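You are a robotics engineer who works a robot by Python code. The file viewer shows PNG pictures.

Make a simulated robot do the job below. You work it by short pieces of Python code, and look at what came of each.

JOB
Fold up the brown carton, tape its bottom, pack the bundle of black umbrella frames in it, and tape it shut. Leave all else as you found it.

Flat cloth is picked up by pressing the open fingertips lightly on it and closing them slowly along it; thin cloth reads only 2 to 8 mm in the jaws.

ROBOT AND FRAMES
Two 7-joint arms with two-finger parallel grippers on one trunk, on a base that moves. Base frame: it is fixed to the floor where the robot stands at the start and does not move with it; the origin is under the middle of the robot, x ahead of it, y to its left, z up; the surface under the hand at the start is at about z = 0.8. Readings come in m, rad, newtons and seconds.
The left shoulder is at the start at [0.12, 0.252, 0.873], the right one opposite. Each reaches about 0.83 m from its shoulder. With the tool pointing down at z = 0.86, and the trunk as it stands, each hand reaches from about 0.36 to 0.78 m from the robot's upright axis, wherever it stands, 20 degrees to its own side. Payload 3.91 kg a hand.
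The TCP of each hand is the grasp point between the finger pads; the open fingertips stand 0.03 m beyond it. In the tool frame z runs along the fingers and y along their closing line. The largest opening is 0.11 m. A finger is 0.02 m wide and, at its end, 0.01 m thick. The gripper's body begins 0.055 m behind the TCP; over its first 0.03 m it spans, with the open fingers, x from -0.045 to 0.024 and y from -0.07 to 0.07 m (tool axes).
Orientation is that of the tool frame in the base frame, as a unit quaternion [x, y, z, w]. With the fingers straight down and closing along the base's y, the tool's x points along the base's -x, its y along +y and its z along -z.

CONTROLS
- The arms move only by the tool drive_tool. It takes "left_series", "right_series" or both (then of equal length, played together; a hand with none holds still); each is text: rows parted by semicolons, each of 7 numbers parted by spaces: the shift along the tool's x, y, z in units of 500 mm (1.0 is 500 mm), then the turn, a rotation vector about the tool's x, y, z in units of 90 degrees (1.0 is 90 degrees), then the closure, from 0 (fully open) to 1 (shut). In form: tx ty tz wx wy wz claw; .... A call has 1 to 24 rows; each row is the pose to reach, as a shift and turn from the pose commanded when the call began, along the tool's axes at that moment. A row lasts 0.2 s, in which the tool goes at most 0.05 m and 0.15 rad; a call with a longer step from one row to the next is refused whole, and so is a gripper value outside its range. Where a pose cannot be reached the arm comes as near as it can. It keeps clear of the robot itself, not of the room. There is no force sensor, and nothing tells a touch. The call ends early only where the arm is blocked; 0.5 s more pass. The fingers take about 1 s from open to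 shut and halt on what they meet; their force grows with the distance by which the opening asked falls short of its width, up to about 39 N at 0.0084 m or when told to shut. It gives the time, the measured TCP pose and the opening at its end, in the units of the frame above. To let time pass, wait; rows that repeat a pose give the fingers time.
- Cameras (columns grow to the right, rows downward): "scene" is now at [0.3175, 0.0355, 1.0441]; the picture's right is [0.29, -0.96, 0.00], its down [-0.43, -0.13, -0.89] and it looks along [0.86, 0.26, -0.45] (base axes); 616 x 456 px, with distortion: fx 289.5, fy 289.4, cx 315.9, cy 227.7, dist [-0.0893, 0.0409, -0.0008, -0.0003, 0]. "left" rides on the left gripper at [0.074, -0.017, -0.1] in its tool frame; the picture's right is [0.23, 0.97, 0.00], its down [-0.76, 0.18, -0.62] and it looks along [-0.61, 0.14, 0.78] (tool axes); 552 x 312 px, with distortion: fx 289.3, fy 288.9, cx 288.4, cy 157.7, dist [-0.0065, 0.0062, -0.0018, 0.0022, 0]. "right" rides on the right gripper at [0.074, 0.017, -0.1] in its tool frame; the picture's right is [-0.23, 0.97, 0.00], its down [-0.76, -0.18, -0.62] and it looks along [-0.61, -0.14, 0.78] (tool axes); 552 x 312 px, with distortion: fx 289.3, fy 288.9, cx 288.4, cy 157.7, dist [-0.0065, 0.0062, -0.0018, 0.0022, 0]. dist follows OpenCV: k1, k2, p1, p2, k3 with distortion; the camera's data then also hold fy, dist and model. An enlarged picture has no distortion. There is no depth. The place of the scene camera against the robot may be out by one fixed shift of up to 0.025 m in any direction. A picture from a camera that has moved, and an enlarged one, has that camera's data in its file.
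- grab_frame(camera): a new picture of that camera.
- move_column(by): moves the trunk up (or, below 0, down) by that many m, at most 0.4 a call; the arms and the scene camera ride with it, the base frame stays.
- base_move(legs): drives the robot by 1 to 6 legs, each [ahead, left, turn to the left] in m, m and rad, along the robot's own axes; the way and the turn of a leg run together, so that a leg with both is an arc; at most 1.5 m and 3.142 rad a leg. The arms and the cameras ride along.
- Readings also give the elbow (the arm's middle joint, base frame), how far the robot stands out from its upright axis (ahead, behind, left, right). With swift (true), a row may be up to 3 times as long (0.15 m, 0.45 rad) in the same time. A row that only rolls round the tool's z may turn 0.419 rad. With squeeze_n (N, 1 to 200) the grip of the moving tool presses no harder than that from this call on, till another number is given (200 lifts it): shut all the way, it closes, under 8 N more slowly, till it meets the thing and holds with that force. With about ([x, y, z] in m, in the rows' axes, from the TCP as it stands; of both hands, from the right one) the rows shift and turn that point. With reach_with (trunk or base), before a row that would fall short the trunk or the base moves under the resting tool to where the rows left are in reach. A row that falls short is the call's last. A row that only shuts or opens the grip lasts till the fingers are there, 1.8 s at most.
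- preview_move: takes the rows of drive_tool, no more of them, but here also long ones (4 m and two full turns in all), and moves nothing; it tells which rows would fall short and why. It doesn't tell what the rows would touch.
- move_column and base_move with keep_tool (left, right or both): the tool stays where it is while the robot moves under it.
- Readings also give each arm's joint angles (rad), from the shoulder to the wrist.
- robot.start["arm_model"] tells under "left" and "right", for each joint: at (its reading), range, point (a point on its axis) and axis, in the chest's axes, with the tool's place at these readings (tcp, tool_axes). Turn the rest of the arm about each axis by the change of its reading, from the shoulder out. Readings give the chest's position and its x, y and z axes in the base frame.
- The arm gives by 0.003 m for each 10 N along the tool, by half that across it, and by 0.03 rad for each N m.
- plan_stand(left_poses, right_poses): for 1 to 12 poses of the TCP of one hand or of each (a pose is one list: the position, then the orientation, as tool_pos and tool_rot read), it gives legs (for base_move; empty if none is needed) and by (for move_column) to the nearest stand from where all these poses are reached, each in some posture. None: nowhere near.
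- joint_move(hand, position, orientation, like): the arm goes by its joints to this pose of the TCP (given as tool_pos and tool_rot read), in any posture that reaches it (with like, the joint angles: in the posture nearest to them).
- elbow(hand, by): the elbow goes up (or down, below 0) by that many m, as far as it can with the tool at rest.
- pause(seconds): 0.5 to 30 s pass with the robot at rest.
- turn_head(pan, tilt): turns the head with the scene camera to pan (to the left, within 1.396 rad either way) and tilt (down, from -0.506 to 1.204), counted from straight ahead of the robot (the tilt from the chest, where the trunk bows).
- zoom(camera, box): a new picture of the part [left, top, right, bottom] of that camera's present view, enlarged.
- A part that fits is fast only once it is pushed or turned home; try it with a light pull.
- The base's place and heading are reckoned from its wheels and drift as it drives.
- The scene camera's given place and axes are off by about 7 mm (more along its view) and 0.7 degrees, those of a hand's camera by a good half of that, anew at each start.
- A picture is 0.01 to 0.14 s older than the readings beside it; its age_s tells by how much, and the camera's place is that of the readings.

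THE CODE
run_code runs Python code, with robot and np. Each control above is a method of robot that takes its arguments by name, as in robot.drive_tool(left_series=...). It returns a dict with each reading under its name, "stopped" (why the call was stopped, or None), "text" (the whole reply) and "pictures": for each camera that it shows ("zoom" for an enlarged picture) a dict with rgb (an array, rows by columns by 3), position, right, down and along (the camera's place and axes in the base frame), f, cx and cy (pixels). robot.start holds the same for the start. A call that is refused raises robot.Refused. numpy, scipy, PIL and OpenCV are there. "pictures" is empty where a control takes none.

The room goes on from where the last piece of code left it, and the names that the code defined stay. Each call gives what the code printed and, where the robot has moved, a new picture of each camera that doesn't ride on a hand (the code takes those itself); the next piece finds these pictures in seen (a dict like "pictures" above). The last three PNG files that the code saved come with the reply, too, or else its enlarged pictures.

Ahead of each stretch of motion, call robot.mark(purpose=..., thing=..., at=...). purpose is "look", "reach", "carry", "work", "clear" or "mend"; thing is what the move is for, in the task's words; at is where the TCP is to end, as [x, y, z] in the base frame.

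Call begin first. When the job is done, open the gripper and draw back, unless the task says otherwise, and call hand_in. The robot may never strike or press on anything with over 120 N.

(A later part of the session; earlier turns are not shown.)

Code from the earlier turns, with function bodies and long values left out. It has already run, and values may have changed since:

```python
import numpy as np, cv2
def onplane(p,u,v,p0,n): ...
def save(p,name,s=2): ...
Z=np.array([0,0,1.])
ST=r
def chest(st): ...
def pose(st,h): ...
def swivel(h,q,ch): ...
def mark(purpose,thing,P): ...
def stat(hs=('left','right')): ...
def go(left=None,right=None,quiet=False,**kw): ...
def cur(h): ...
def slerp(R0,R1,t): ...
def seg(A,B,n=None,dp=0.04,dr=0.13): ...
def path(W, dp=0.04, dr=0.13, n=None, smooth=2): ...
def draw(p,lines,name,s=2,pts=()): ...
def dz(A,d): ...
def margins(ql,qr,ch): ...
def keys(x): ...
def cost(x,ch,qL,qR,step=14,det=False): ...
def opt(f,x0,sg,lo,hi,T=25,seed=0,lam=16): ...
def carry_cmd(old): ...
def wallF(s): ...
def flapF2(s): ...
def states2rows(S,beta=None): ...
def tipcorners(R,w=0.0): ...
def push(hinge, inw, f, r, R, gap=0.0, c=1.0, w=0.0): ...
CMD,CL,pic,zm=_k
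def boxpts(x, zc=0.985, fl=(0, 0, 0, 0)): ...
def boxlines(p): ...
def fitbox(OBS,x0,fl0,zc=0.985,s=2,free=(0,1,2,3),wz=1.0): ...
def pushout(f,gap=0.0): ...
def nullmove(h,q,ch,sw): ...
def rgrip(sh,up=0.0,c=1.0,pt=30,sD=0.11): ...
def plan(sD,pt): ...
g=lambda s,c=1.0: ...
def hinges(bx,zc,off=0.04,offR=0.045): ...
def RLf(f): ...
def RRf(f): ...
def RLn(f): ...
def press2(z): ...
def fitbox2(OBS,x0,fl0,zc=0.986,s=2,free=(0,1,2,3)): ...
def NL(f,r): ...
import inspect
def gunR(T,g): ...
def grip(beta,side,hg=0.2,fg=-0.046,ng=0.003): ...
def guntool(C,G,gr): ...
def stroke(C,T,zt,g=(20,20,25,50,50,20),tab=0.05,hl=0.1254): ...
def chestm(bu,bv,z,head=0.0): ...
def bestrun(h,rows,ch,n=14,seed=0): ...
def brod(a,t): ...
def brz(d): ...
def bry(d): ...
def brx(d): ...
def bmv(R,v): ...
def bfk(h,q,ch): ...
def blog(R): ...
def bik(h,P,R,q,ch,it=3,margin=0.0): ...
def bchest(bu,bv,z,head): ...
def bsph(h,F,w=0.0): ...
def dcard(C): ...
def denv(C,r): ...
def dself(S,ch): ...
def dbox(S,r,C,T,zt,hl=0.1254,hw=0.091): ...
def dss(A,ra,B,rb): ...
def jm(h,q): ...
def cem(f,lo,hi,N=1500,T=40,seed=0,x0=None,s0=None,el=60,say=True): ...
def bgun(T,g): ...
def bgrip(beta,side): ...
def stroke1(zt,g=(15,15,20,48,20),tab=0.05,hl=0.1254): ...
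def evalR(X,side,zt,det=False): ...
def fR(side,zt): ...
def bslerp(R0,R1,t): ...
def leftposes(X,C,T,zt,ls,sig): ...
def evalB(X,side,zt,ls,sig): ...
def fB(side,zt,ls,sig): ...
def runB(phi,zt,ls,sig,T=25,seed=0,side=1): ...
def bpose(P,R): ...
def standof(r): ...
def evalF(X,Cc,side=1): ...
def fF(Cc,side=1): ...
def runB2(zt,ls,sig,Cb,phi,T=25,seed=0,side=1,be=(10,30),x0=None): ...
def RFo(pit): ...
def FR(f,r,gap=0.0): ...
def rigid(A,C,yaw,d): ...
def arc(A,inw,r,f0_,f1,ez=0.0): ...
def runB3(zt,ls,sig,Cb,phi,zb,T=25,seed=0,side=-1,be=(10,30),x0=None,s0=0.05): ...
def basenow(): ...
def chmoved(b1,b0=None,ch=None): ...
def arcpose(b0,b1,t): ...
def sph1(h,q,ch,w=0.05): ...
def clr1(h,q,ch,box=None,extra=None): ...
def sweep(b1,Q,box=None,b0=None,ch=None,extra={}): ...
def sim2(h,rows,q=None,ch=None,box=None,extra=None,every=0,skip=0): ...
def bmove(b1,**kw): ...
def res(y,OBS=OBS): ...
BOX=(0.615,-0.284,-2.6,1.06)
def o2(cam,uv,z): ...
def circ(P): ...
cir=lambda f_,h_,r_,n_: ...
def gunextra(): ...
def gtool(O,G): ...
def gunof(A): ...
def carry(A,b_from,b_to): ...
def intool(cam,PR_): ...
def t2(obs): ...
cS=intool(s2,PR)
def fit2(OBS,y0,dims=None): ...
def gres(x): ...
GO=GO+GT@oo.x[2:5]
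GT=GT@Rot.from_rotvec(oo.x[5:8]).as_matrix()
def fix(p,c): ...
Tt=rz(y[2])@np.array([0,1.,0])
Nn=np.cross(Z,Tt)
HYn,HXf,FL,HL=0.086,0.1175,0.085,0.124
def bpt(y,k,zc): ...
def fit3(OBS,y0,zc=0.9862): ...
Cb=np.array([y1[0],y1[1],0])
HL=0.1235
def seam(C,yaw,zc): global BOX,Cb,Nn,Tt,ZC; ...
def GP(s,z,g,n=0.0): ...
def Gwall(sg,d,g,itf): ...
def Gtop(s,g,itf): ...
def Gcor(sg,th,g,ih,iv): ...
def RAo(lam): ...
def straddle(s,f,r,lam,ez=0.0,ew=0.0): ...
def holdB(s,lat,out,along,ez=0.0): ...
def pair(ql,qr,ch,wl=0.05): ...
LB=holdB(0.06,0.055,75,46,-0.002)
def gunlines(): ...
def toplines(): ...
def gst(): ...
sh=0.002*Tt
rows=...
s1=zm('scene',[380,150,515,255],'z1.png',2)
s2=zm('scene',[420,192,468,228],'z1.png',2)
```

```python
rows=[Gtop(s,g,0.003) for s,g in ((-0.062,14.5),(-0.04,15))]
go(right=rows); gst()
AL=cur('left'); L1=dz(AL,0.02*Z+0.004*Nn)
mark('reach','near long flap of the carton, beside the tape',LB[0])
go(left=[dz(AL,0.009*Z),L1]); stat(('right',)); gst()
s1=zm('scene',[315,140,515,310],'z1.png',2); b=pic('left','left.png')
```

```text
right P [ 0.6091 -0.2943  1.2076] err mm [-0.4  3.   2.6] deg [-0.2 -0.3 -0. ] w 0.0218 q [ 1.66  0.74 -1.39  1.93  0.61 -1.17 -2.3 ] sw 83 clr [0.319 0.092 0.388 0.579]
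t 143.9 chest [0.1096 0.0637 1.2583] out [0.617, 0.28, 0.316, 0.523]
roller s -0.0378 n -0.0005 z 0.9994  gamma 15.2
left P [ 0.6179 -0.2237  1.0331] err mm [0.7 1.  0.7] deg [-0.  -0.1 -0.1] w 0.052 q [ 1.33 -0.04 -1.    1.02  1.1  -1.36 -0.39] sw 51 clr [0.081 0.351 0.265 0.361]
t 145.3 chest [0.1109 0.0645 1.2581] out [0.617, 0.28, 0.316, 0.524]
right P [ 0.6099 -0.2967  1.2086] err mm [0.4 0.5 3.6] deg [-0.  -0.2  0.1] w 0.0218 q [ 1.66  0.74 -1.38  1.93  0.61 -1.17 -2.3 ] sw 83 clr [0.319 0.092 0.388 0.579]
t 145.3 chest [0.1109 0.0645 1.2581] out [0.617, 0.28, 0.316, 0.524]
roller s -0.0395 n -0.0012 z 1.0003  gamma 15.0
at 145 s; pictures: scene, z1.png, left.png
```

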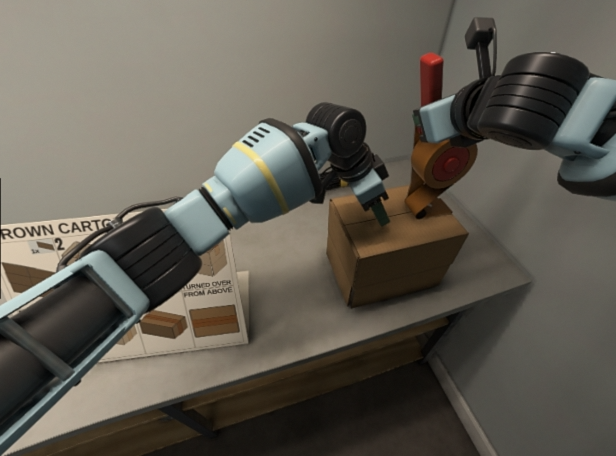

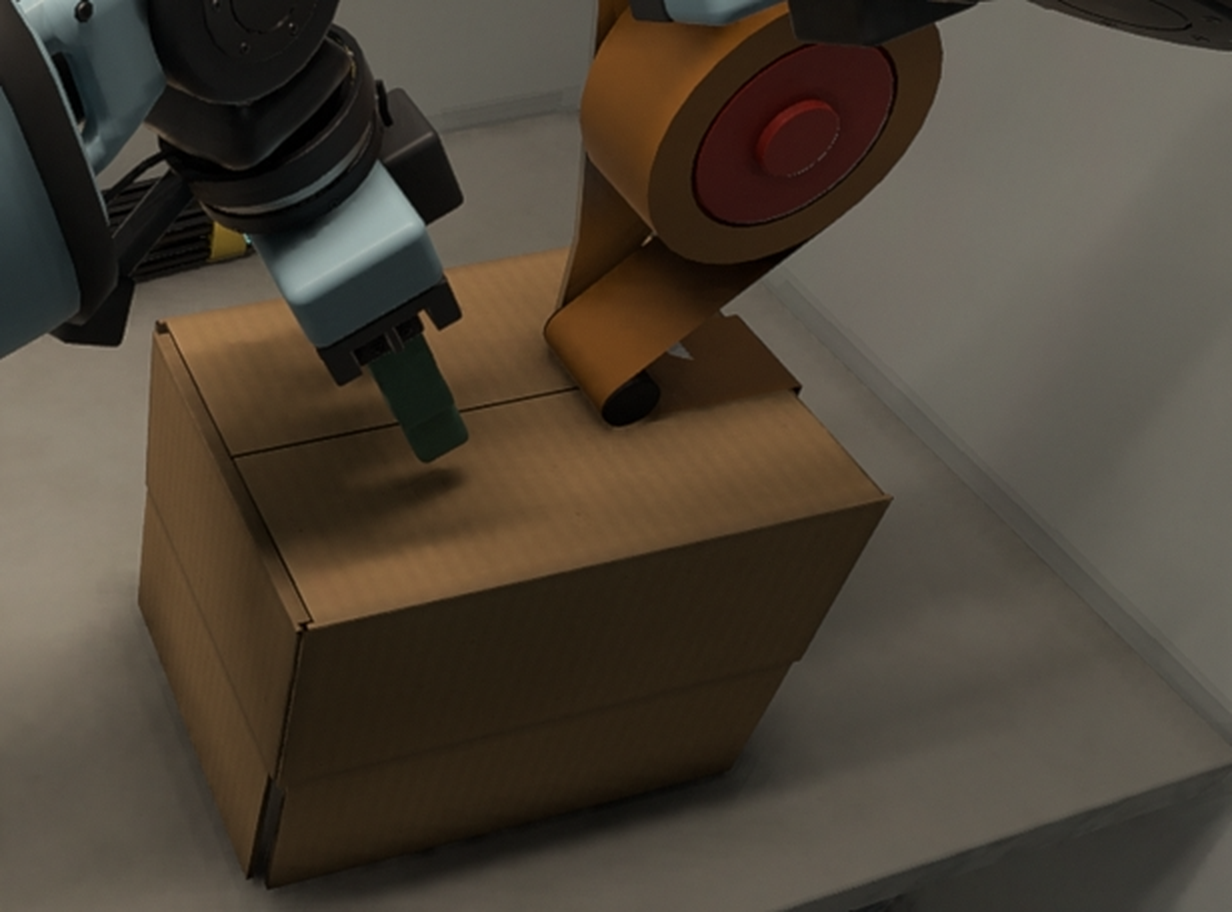

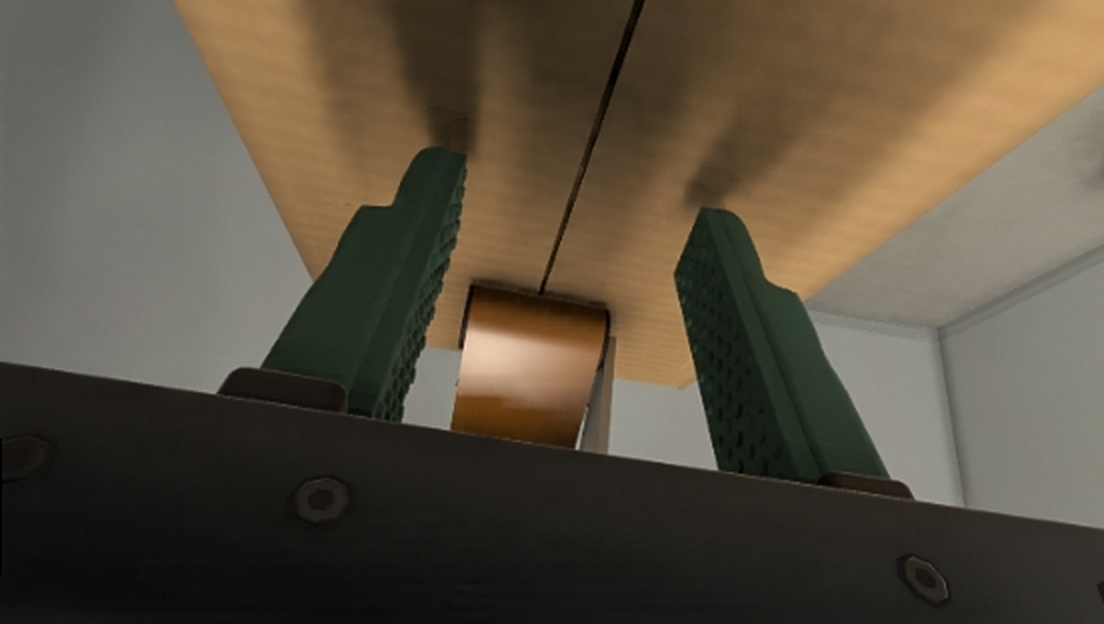

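```python
ch=chest(ST); AL=cur('left')
rr2=[Gtop(s,g,0.003) for s,g in ((-0.01,16),(0.02,18),(0.05,21),(0.08,26),(0.102,32))]+[Gcor(1,th,g,0.005,0.003) for th,g in ((85,37),(55,41),(25,44),(0,46))]+[Gwall(1,d,46,0.005) for d in (0.025,0.043,0.06)]+[Gwall(1,0.06,g,-0.004) for g in (38,30,22,15)]
QR2=sim2('right',rr2,box=BOX,extra=gunextra())
qr=np.array(ST['right_joint angles'])
def hop(LB): return path([AL,(LB[0]+0.035*Z+0.012*Nn,slerp(AL[1],LB[1],0.75),1.0),dz(LB,0.012*Z)],dr=0.14)+[LB]
import io,contextlib
for s,out,al in ((0.06,75,46),(0.03,75,46),(0.0,75,46),(0.03,80,60),(0.06,80,45),(0.06,82,65),(0.09,80,45),(0.0,80,65)):
    LB=holdB(s,0.06,out,al,-0.002)
    with contextlib.redirect_stdout(io.StringIO()): Q=sim2('left',hop(LB),box=BOX)
    print(s,out,al,np.round(Q[-1],2),'sw %.0f'%swivel('left',Q[-1],ch),np.round(clr1('left',Q[-1],ch,BOX),3),'hop',np.min([pair(q,qr,ch) for q in Q],0),'stroke',np.min([pair(Q[-1],q,ch,0) for q in QR2],0))
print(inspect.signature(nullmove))
```

```text
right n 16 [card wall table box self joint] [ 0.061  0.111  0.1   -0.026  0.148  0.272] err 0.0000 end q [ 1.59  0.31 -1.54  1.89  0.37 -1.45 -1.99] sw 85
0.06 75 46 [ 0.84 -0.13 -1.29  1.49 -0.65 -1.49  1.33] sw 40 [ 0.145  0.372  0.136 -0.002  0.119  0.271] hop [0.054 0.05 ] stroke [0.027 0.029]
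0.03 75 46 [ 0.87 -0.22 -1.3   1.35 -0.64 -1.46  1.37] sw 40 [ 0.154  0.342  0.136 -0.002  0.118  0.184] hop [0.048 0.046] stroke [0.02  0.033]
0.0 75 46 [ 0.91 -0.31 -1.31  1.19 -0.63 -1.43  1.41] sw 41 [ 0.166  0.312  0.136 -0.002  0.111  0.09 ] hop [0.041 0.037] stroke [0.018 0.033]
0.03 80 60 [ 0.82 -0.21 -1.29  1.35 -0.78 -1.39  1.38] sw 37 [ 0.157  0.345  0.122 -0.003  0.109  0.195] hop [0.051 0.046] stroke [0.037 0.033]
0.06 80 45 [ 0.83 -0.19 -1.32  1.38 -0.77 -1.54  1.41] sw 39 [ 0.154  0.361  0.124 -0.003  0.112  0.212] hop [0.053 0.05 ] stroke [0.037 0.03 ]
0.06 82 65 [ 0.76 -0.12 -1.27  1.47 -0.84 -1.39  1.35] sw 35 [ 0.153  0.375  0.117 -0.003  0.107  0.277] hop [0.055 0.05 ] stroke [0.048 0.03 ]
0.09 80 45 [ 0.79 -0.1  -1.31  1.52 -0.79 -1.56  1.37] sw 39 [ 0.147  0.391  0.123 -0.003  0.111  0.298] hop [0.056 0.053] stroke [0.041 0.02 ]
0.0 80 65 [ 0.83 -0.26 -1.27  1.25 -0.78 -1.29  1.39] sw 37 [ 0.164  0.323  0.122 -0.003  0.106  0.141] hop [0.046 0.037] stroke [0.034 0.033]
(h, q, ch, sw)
at 145 s; pictures: none, as the robot has not moved
```

```python
LB=holdB(0.055,0.06,80,62,-0.002); rows=hop(LB); Q=sim2('left',rows,box=BOX)
print(np.min([pair(Q[-1],q,ch,0) for q in QR2],0))
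mark('reach','near long flap of the carton, beside the tape',LB[0])
go(left=rows); stat(('right',)); gst()
s1=zm('scene',[315,140,515,310],'z1.png',2); b=pic('left','left.png')
```

```text
left n 12 [card wall table box self joint] [ 0.087  0.373  0.122 -0.003  0.11   0.278] err 0.0001 end q [ 0.77 -0.12 -1.27  1.48 -0.79 -1.38  1.33] sw 36
[0.042 0.032]
left P [ 0.5294 -0.214   1.0021] err mm [-2.2  1.1  1.6] deg [-0.6 -0.5 -0.1] w 0.0 q [ 0.76 -0.12 -1.26  1.5  -0.8  -1.37  1.33] sw 36 clr [0.147 0.37  0.12  0.286]
t 148.2 chest [0.1105 0.0649 1.2581] out [0.617, 0.28, 0.313, 0.524]
right P [ 0.6097 -0.2964  1.2086] err mm [0.2 0.8 3.6] deg [-0.1 -0.3 -0.1] w 0.0218 q [ 1.66  0.74 -1.39  1.93  0.61 -1.17 -2.3 ] sw 83 clr [0.318 0.093 0.387 0.579]
t 148.2 chest [0.1105 0.0649 1.2581] out [0.617, 0.28, 0.313, 0.524]
roller s -0.0394 n -0.0013 z 1.0003  gamma 15.1
at 148 s; pictures: scene, z1.png, left.png
```

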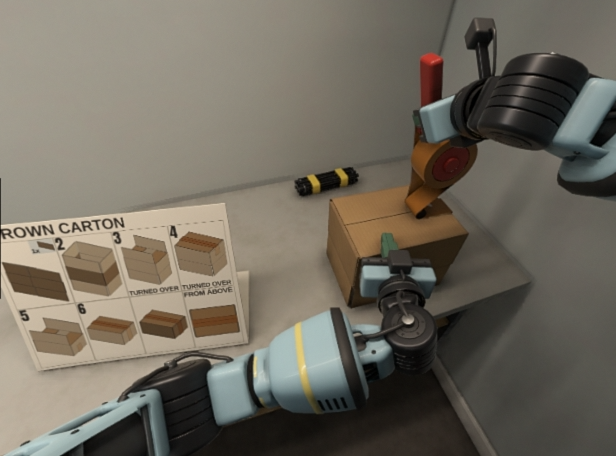

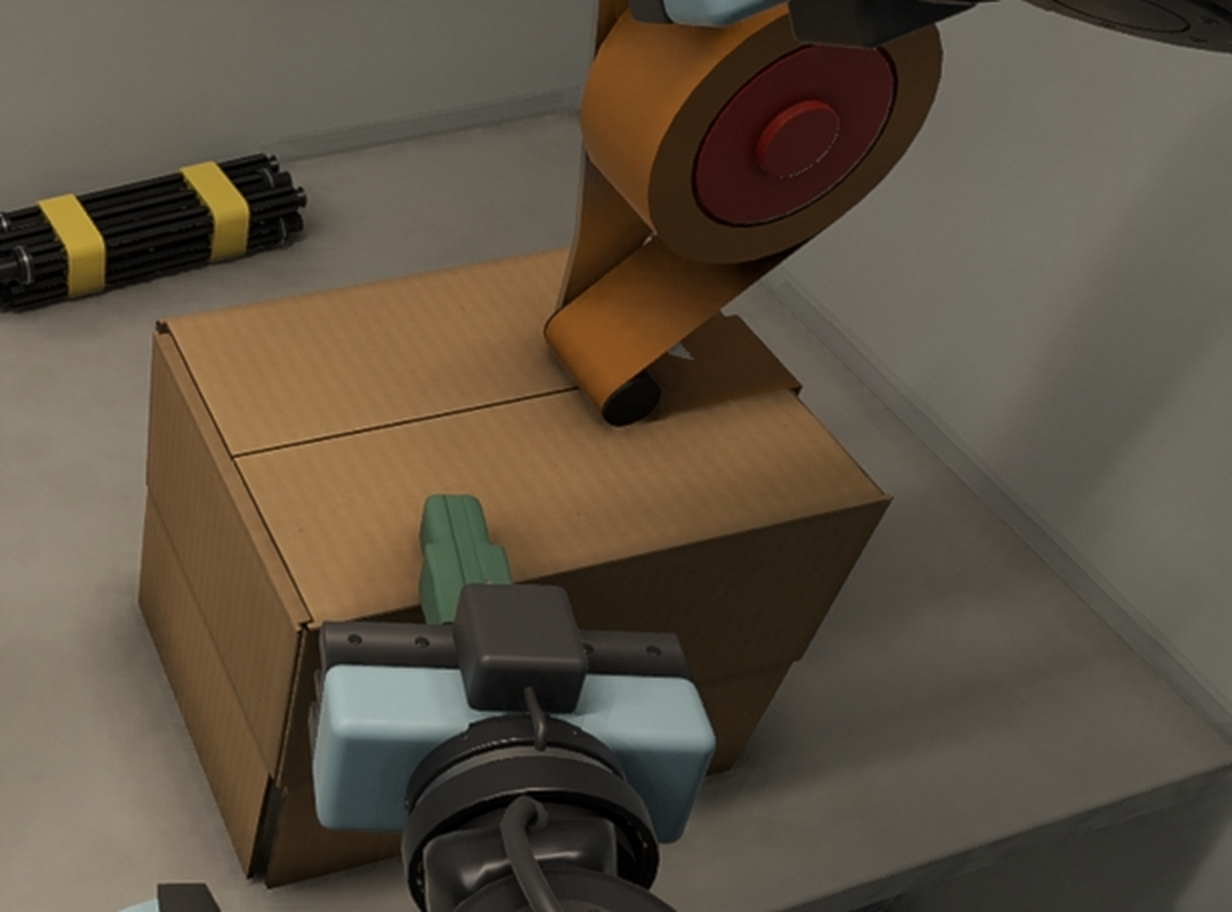

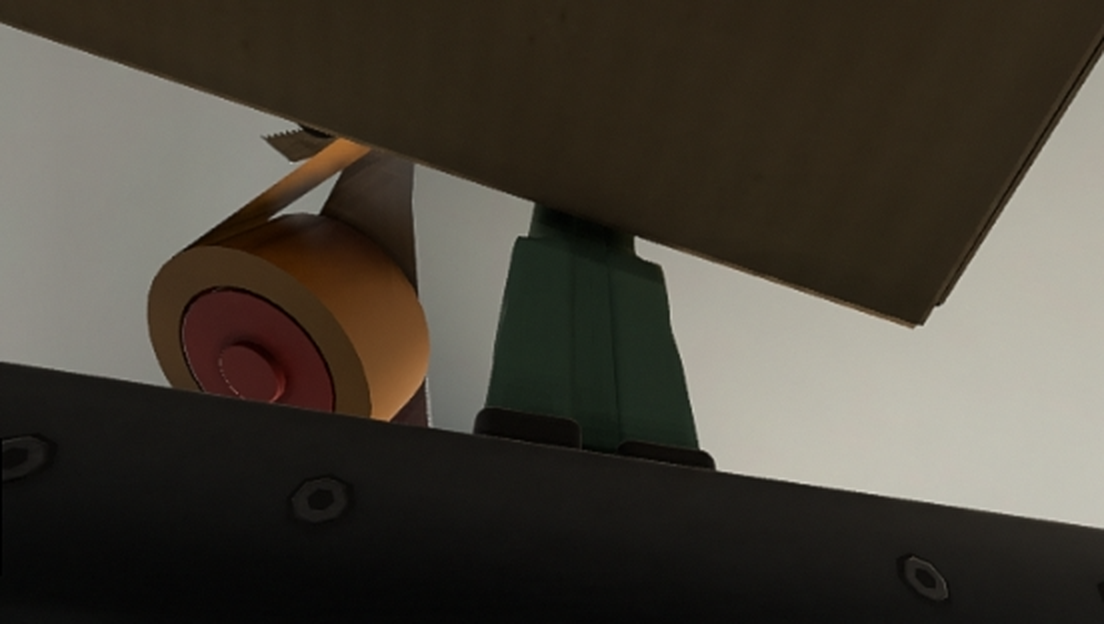

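```python
rows=[Gtop(s,g,0.003) for s,g in ((-0.015,17),(0.012,19),(0.04,23),(0.066,28),(0.088,33),(0.105,38))]+[Gcor(1,th,g,0.005,0.0035) for th,g in ((88,42),(60,45),(30,47),(0,48))]+[Gwall(1,0.016,48,0.005)]
Q=sim2('right',rows,box=BOX,extra=gunextra()); ql=np.array(ST['left_joint angles']); print(np.min([pair(ql,q,ch,0) for q in Q],0))
mark('work','tape, along the bottom seam of the carton',rows[-1][0])
go(right=rows); stat(('left',)); gst()
s1=zm('scene',[280,140,480,310],'z1.png',2); b=pic('left','left.png'); c=pic('right','right.png')
```

```text
right n 11 [card wall table box self joint] [ 0.071  0.111  0.144 -0.022  0.146  0.262] err 0.0002 end q [ 1.7  -0.11 -1.75  1.62  0.33 -1.74 -2.25] sw 96
[0.074 0.033]
right P [ 0.6234 -0.016   1.1342] err mm [0.7 1.8 1.9] deg [ 1.  -0.2  0.3] w 0.0218 q [ 1.7  -0.12 -1.74  1.61  0.33 -1.73 -2.24] sw 96 clr [0.088 0.324 0.283 0.274]
t 150.8 chest [0.1114 0.0645 1.2579] out [0.53, 0.28, 0.313, 0.313]
left P [ 0.5311 -0.2142  1.0024] err mm [-0.4  0.9  1.9] deg [-0.7 -0.5 -0. ] w 0.0 q [ 0.77 -0.11 -1.26  1.5  -0.8  -1.37  1.33] sw 36 clr [0.146 0.37  0.12  0.288]
t 150.8 chest [0.1114 0.0645 1.2579] out [0.53, 0.28, 0.313, 0.313]
roller s 0.1352 n -0.0017 z 0.9713  gamma 47.0
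at 151 s; pictures: scene, z1.png, left.png, right.png
```

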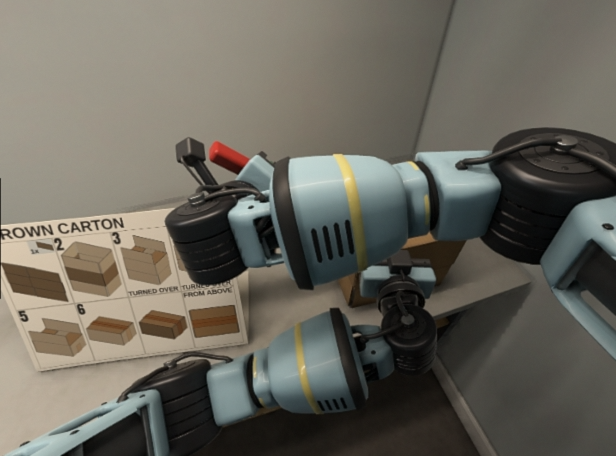

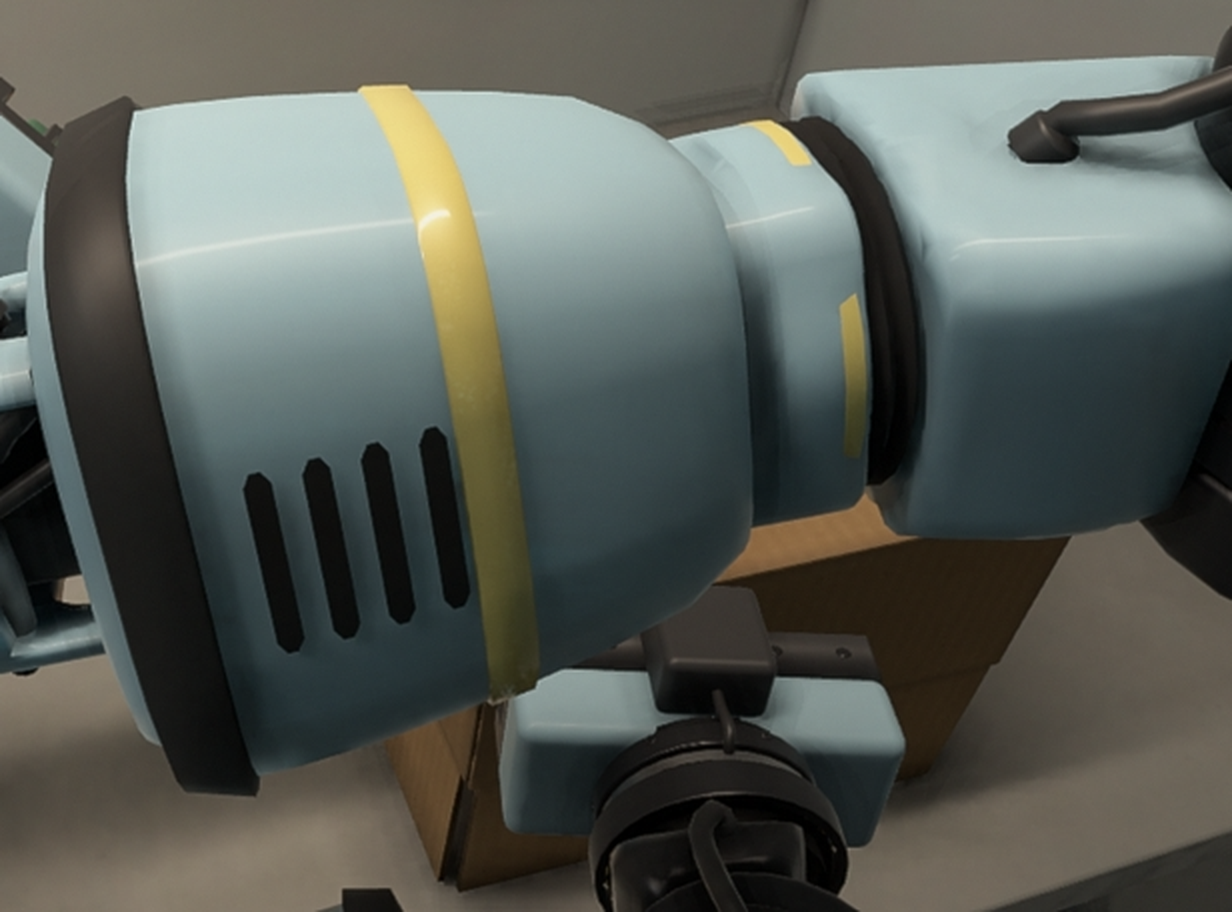

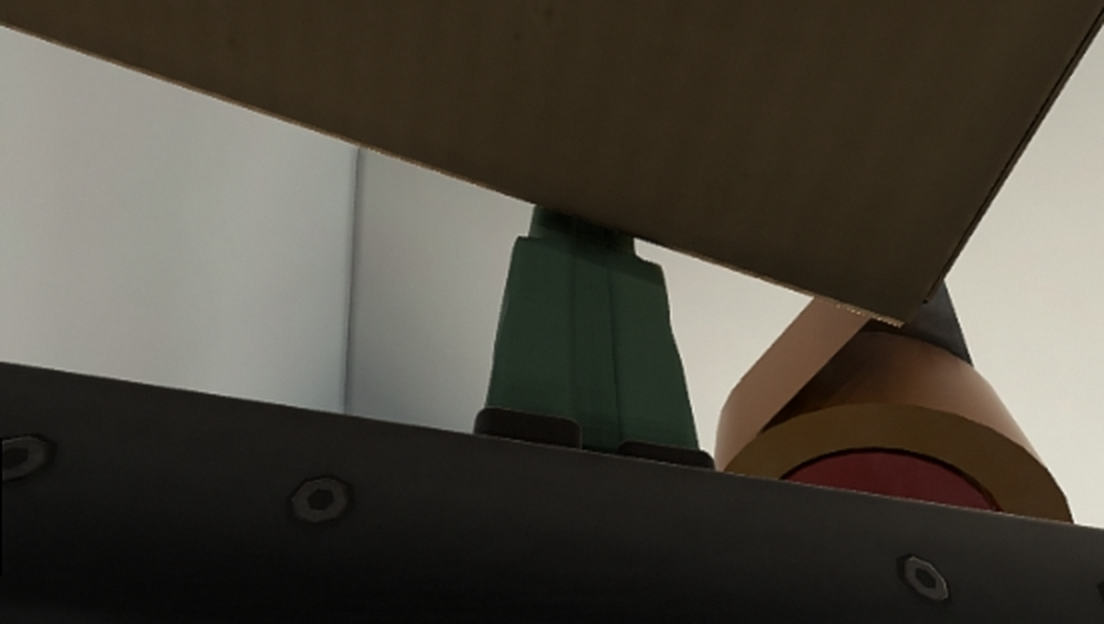

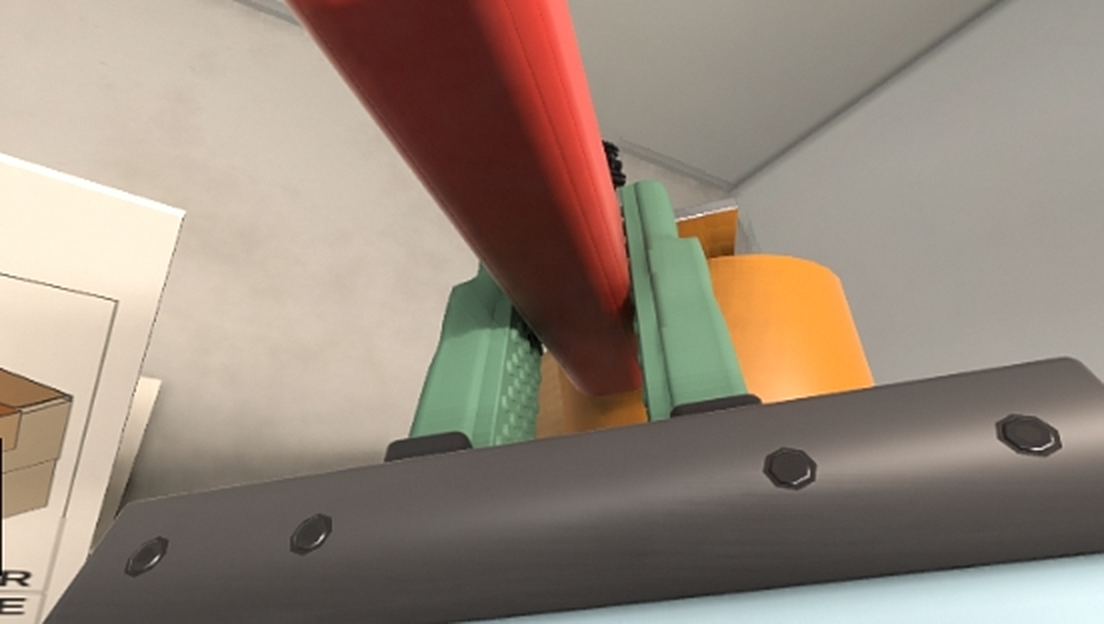

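```python
BLD=np.array([-0.0254,0.012,0])
def Gblade(db,g,itf):
    G=gunR(Tt,g); return gtool(Cb+Tt*(HL-itf)+Z*(ZC+0.0015-db)-G@BLD,G)
def rollgap(A):
    O,G=gunof(A); c_=O+G@[-0.0589,0.1076,0]; s_=(c_-Cb)@Tt; z_=c_[2]-ZC-0.0015
    return min(np.hypot(max(s_-HXf,0),z_),np.hypot(max(s_-HL,0),z_+0.003))-0.0535
rows=[Gwall(1,0.03,48,0.006),Gwall(1,0.044,48,0.006),Gwall(1,0.046,47,0.0055),Gblade(0.034,41,-0.004),Gblade(0.043,34,-0.002),Gblade(0.048,27,0.0)]
print([round(rollgap(r_),4) for r_ in rows]); Q=sim2('right',rows,box=BOX,extra=gunextra()); print(np.min([pair(ql,q,ch,0) for q in Q],0))
mark('work','tape, down the end wall of the carton',rows[-1][0])
go(right=rows[:3],left=[dz(cur('left'),-0.001*Z)]); gst()
go(right=rows[3:]); gst()
b=pic('left','left.png')
```

```text
[np.float64(0.0467), np.float64(0.0346), np.float64(0.0327), np.float64(0.022), np.float64(0.0108), np.float64(0.0024)]
right n 6 [card wall table box self joint] [ 0.061  0.25   0.089 -0.022  0.149  0.273] err 0.0000 end q [ 1.61  0.13 -1.64  1.79  0.31 -1.58 -2.05] sw 89
[0.053 0.044]
left P [ 0.5312 -0.2141  1.0024] err mm [-0.3  1.   2.9] deg [-0.7 -0.5 -0. ] w 0.0 q [ 0.77 -0.11 -1.26  1.5  -0.8  -1.37  1.33] sw 36 clr [0.146 0.37  0.12  0.288]
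right P [ 0.6233 -0.0187  1.1041] err mm [ 0.8  2.4 -0.5] deg [ 1.  -0.   0.1] w 0.0218 q [ 1.65 -0.12 -1.78  1.6   0.29 -1.72 -2.2 ] sw 96 clr [0.076 0.324 0.255 0.286]
t 151.6 chest [0.1114 0.0645 1.258 ] out [0.531, 0.28, 0.313, 0.313]
roller s 0.1353 n -0.0007 z 0.9389  gamma 46.0
right P [ 0.6206 -0.0702  1.1195] err mm [0.6 3.8 3.6] deg [ 0.5 -0.4  0. ] w 0.0218 q [ 1.61  0.13 -1.64  1.79  0.31 -1.58 -2.05] sw 88 clr [0.112 0.246 0.288 0.431]
t 152.7 chest [0.1094 0.0643 1.2587] out [0.547, 0.28, 0.313, 0.323]
roller s 0.1464 n -0.0017 z 0.9205  gamma 26.5
at 153 s; pictures: scene, left.png
```

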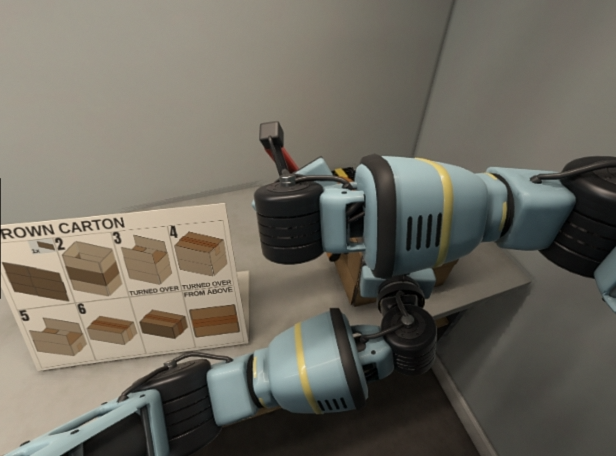

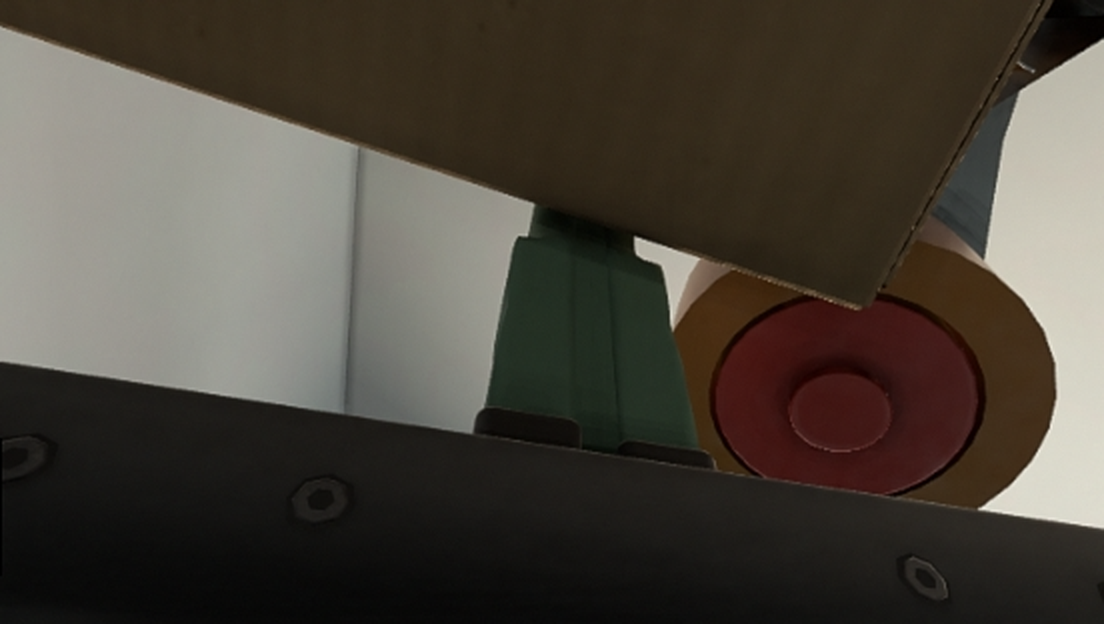

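```python
l2=zm('left',[452,0,552,57],'z1.png',2); l3=zm('left',[320,80,540,205]); draw(l3,gunlines()+toplines(),'z2.png'); c=pic('right'); draw(c,toplines(),'right.png'); stat(('left',))
```

```text
left P [ 0.5307 -0.2128  1.0023] err mm [-0.9  2.3  2.8] deg [-0.8 -0.7 -0. ] w 0.0 q [ 0.76 -0.11 -1.26  1.5  -0.81 -1.37  1.34] sw 36 clr [0.148 0.369 0.12  0.288]
t 152.7 chest [0.1094 0.0643 1.2587] out [0.547, 0.28, 0.313, 0.323]
at 153 s; pictures: z1.png, z2.png, right.png
```

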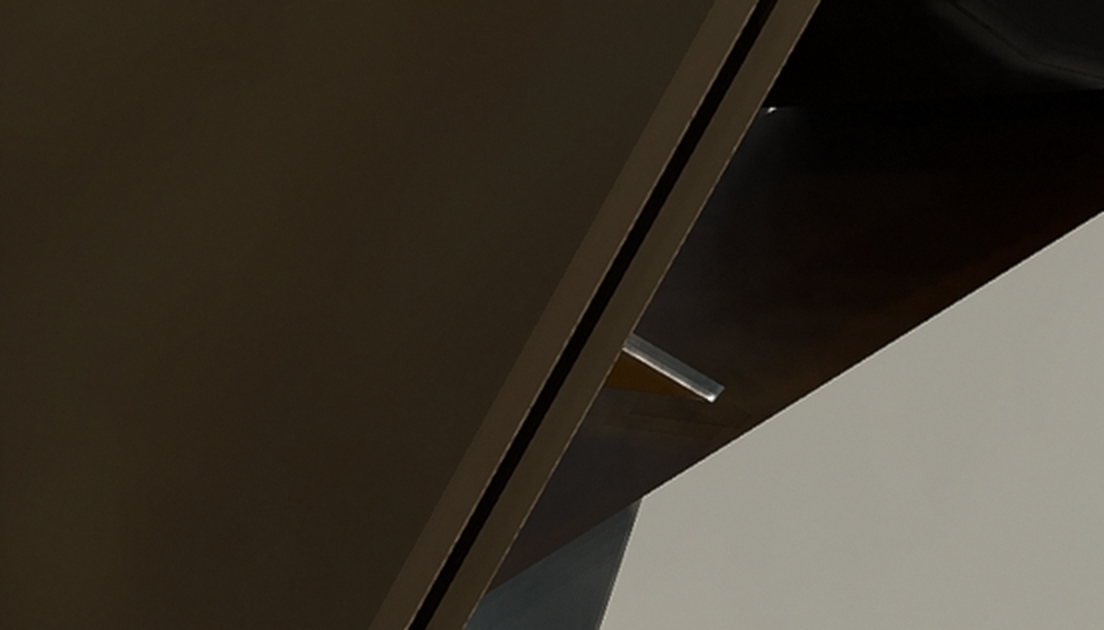

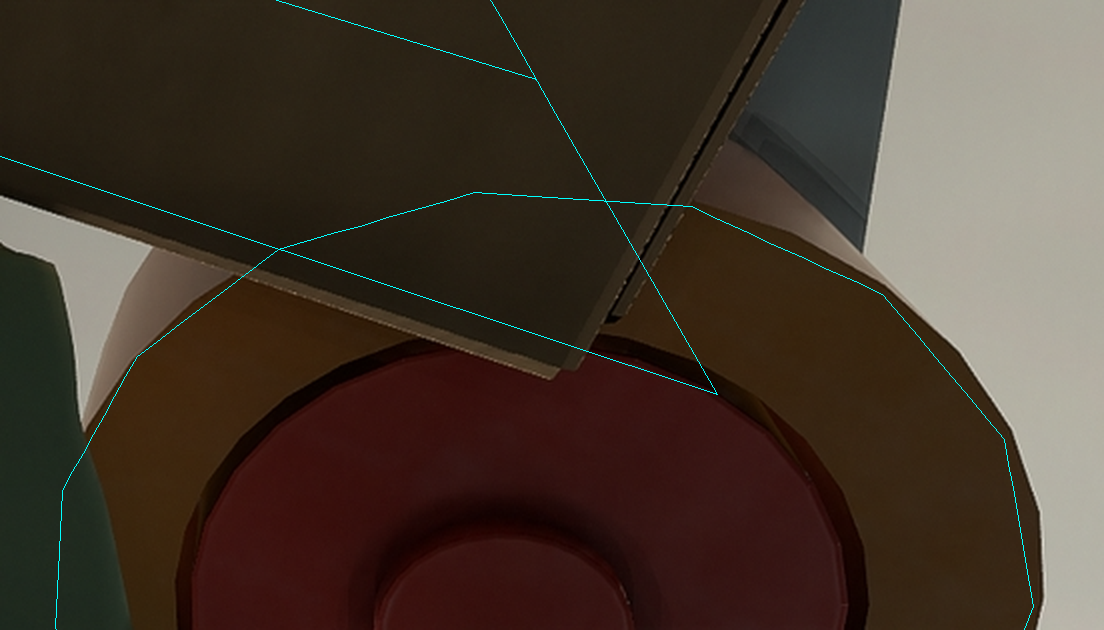

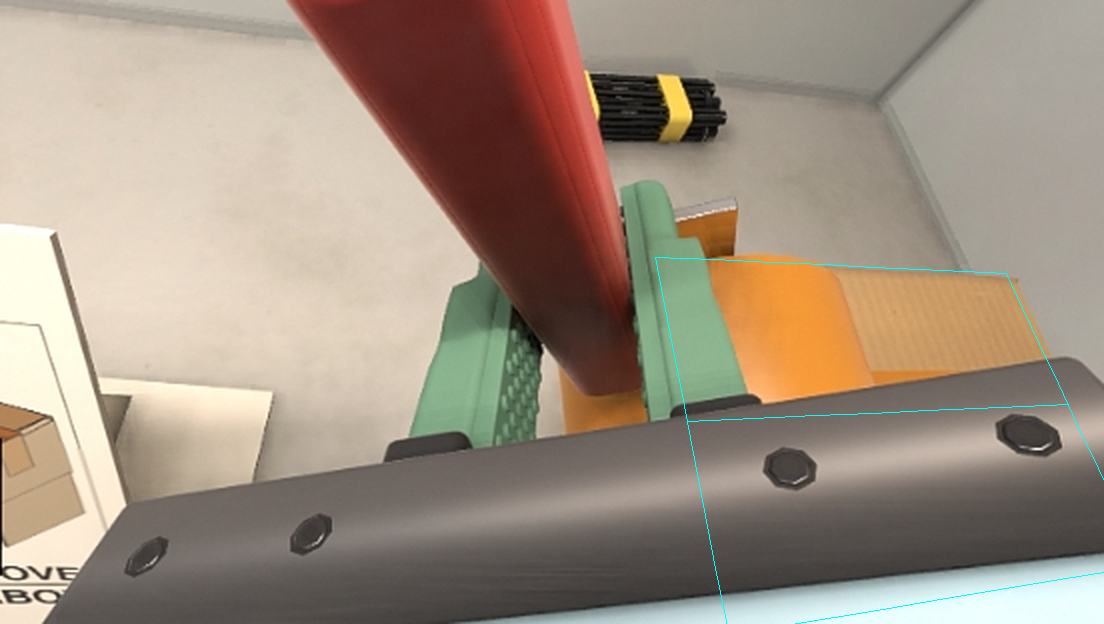

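```python
def ongun(cam,uv,n_): 
    Xt=onplane(cam,uv[0]/2-.25,uv[1]/2-.25,GO+GT@[0,0,n_],GT[:,2]); return np.round((GT.T@(Xt-GO))[:2],4)
for uv in [(352,262),(480,305),(600,186),(370,381),(245,460),(465,5)]: print('plate',uv,ongun(cS,uv,-0.026))
for uv in [(545,568),(800,400),(1060,235),(400,660)]: print('span',uv,ongun(cS,uv,0.024))
cl=intool(b,pose(ST,'right'))
for uv in [(1017,92),(1000,170),(985,258),(1104,35)]: print('L plate',uv,ongun(cl,uv,-0.026))
print('roll',circ([np.r_[ongun(cl,uv,0.0245),0] for uv in [(1055,390),(990,278),(985,505),(690,305),(1035,320),(1040,455)]]))
print('corner',np.round([(o2(b,(866,305),0.9862)-Cb)@e_ for e_ in (Tt,Nn)],4))
s3=zm('scene',[320,225,400,310],'z1.png',2)
```

```text
plate (352, 262) [-0.0062  0.0463]
plate (480, 305) [-0.0337  0.0288]
plate (600, 186) [-0.0471  0.0448]
plate (370, 381) [-0.0183  0.0205]
plate (245, 460) [0.0003 0.0124]
plate (465, 5) [-0.0092  0.0867]
span (545, 568) [-0.0166  0.0224]
span (800, 400) [-0.049   0.0402]
span (1060, 235) [-0.0808  0.0561]
span (400, 660) [0.0032 0.0125]
L plate (1017, 92) [-0.0022  0.0322]
L plate (1000, 170) [-0.0051  0.0548]
L plate (985, 258) [-0.0077  0.0837]
L plate (1104, 35) [0.017  0.0211]
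roll (array([-0.0591,  0.1084]), np.float64(0.05416333833665852))
corner [0.1132 0.0911]
at 153 s; pictures: z1.png
```

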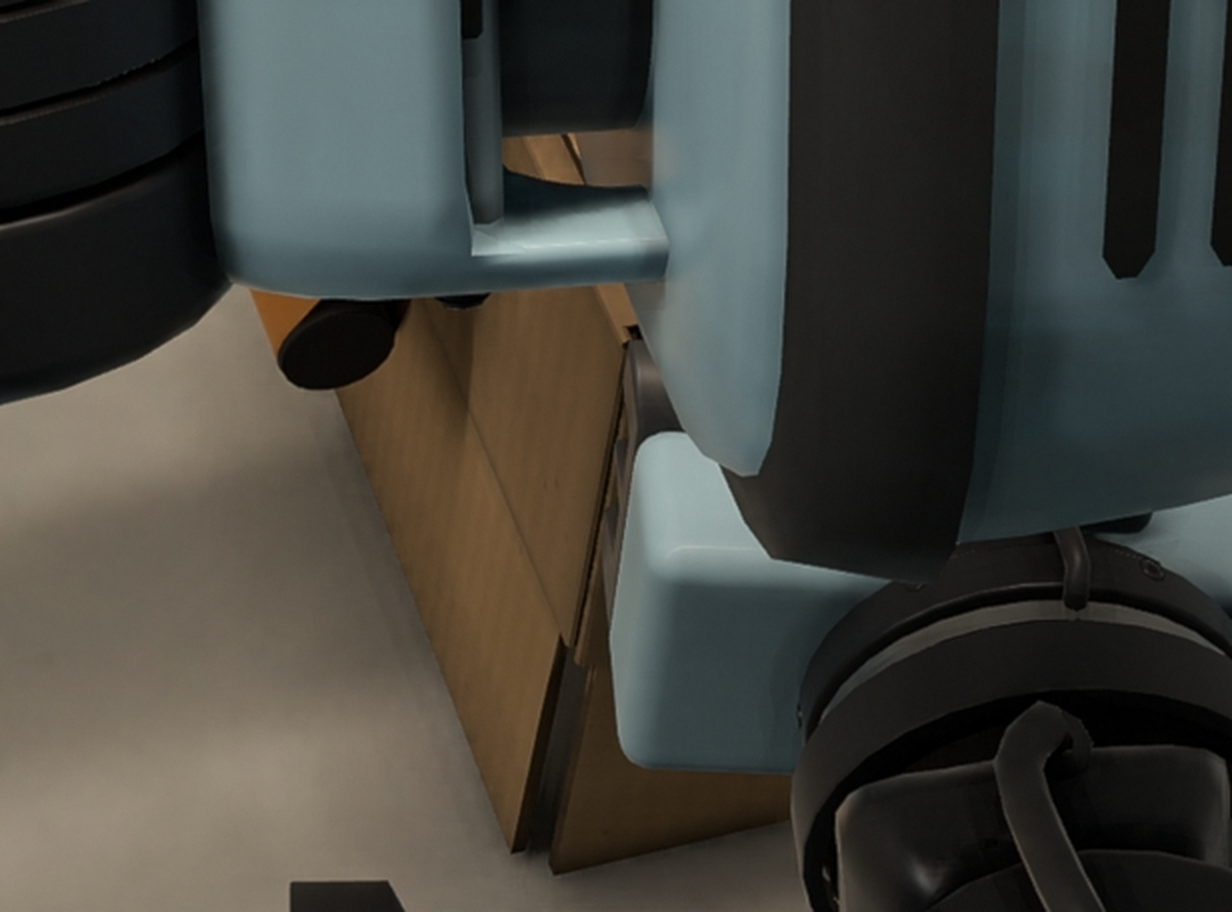

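```python
s3=zm('scene',[326,244,362,271]); O,G=gunof(pose(ST,'right'))
tl=[O+G@[-0.0093,-0.0075,0.024],O+G@[-0.0254,0.012,0.024]]
an=[O+G@[0,0,0.024]+(-0.0025*Tt-0.0117*Z),Cb+Tt*0.115+Nn*0.024+Z*0.939,Cb+Tt*0.115+Nn*0.024+Z*0.987]
im=s3['rgb'].astype(float); s3b=dict(s3); s3b['rgb']=np.clip(255*(im/255)**0.6,0,255).astype(np.uint8)
save(s3b,'z1.png',2); draw(s3b,gunlines()+[tl,an],'z2.png')
l2b=dict(l2); l2b['rgb']=np.clip(255*(l2['rgb']/255*1.5)**0.55,0,255).astype(np.uint8); draw(l2b,gunlines()+[tl,an],'z3.png')
```

```text
at 153 s; pictures: z1.png, z2.png, z3.png
```

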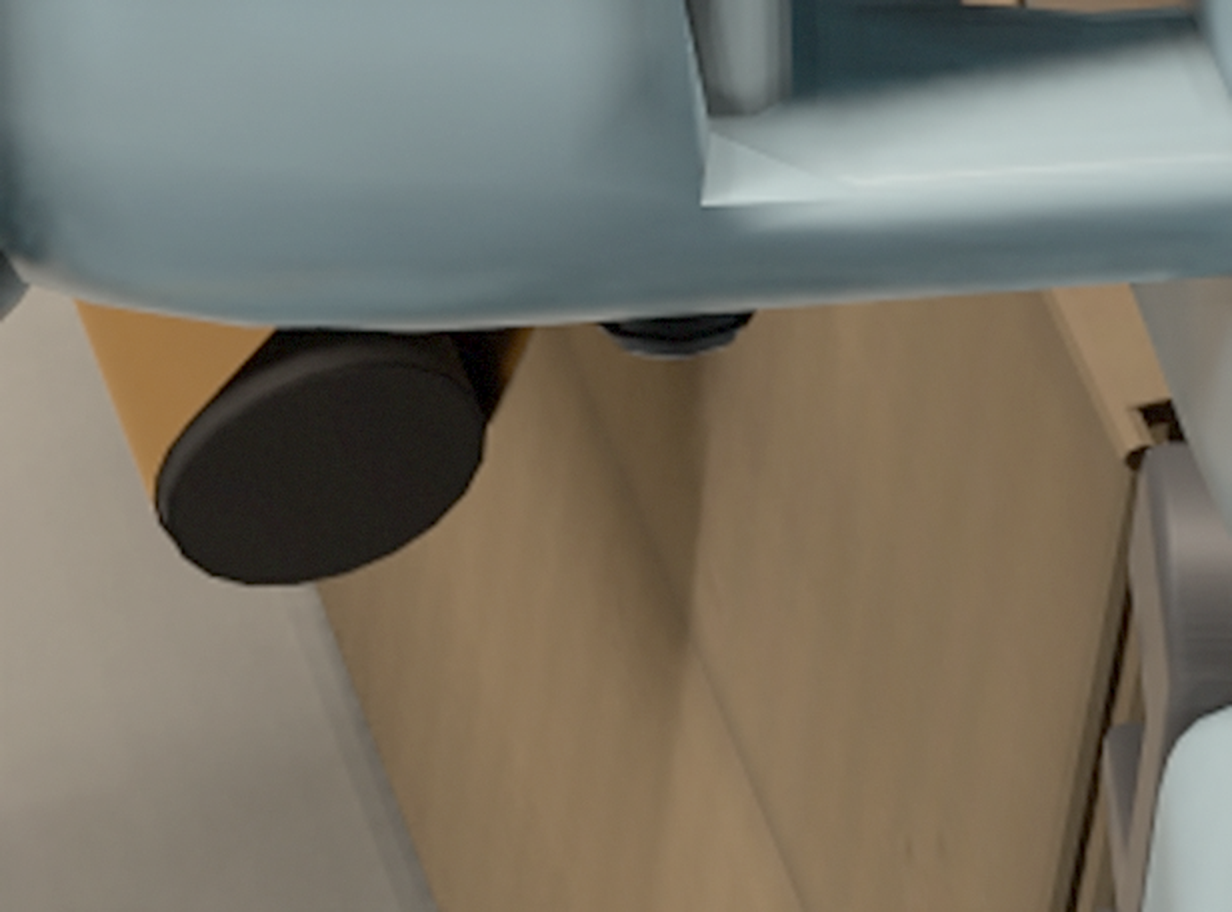

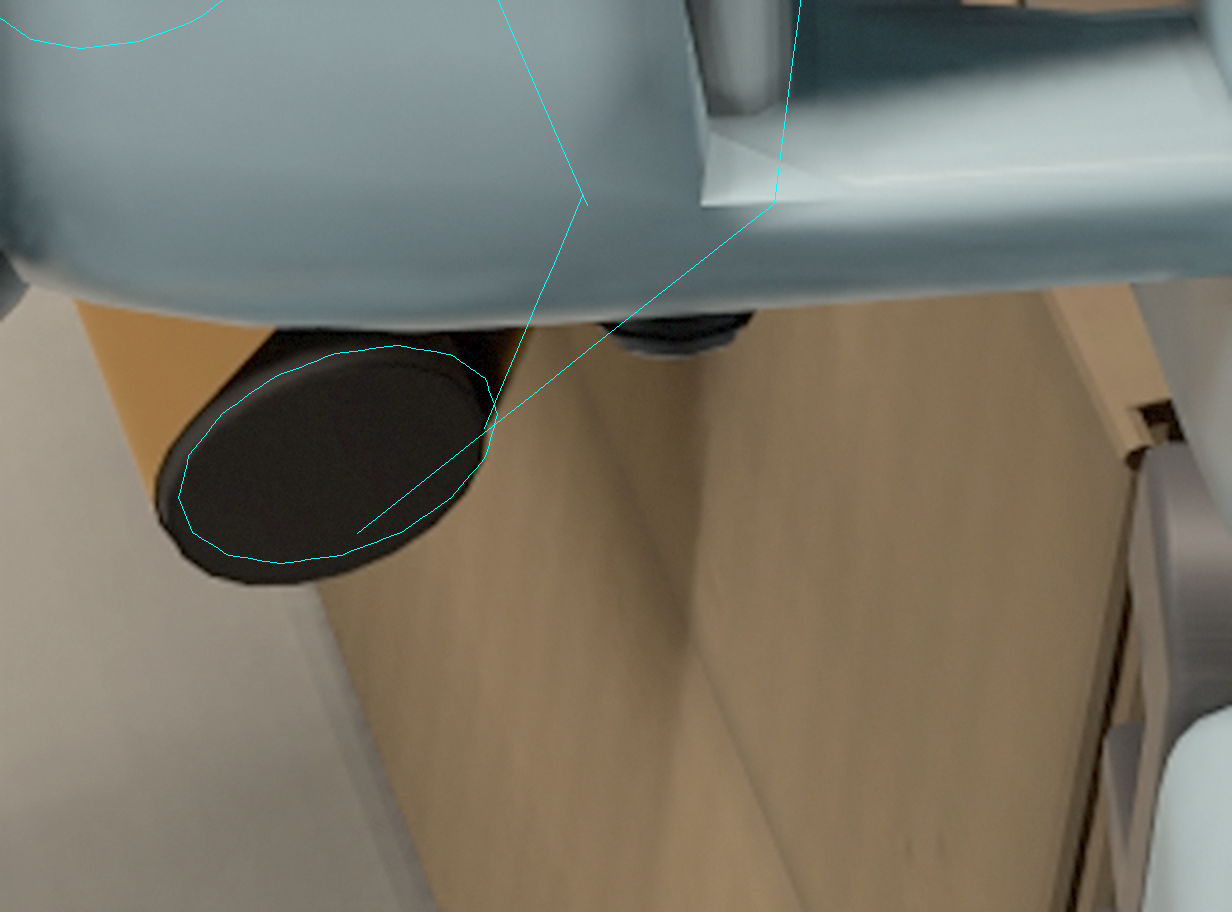

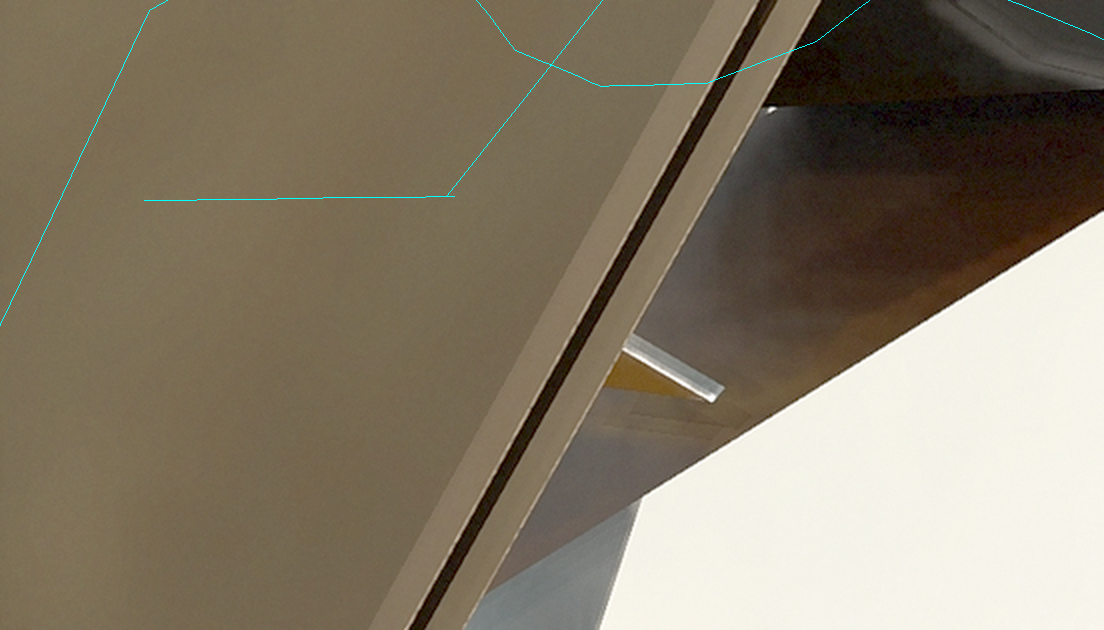

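```python
A=cur('right'); B=dz(A,0.018*Tt+0.02*Z)
mark('clear','tape gun, off the end wall',B[0])
go(right=seg(A,B,2)); gst(); stat(('left',))
s3=zm('scene',[300,215,390,282],'z1.png',2); b=pic('left','left.png')
```

```text
right P [ 0.6222 -0.0553  1.1358] err mm [ 1.3  0.7 -0.1] deg [ 0.3 -0.2  0.1] w 0.0218 q [ 1.64  0.08 -1.61  1.77  0.34 -1.61 -2.07] sw 88 clr [0.109 0.26  0.305 0.4  ]
t 153.6 chest [0.1115 0.063  1.2583] out [0.543, 0.28, 0.313, 0.317]
roller s 0.1607 n -0.0022 z 0.9370  gamma 26.7
left P [ 0.531  -0.2133  1.0023] err mm [-0.5  1.8  2.8] deg [-0.7 -0.7 -0.1] w 0.0 q [ 0.76 -0.11 -1.26  1.5  -0.81 -1.37  1.34] sw 36 clr [0.146 0.368 0.119 0.288]
t 153.6 chest [0.1115 0.063  1.2583] out [0.543, 0.28, 0.313, 0.317]
at 154 s; pictures: scene, z1.png, left.png
```

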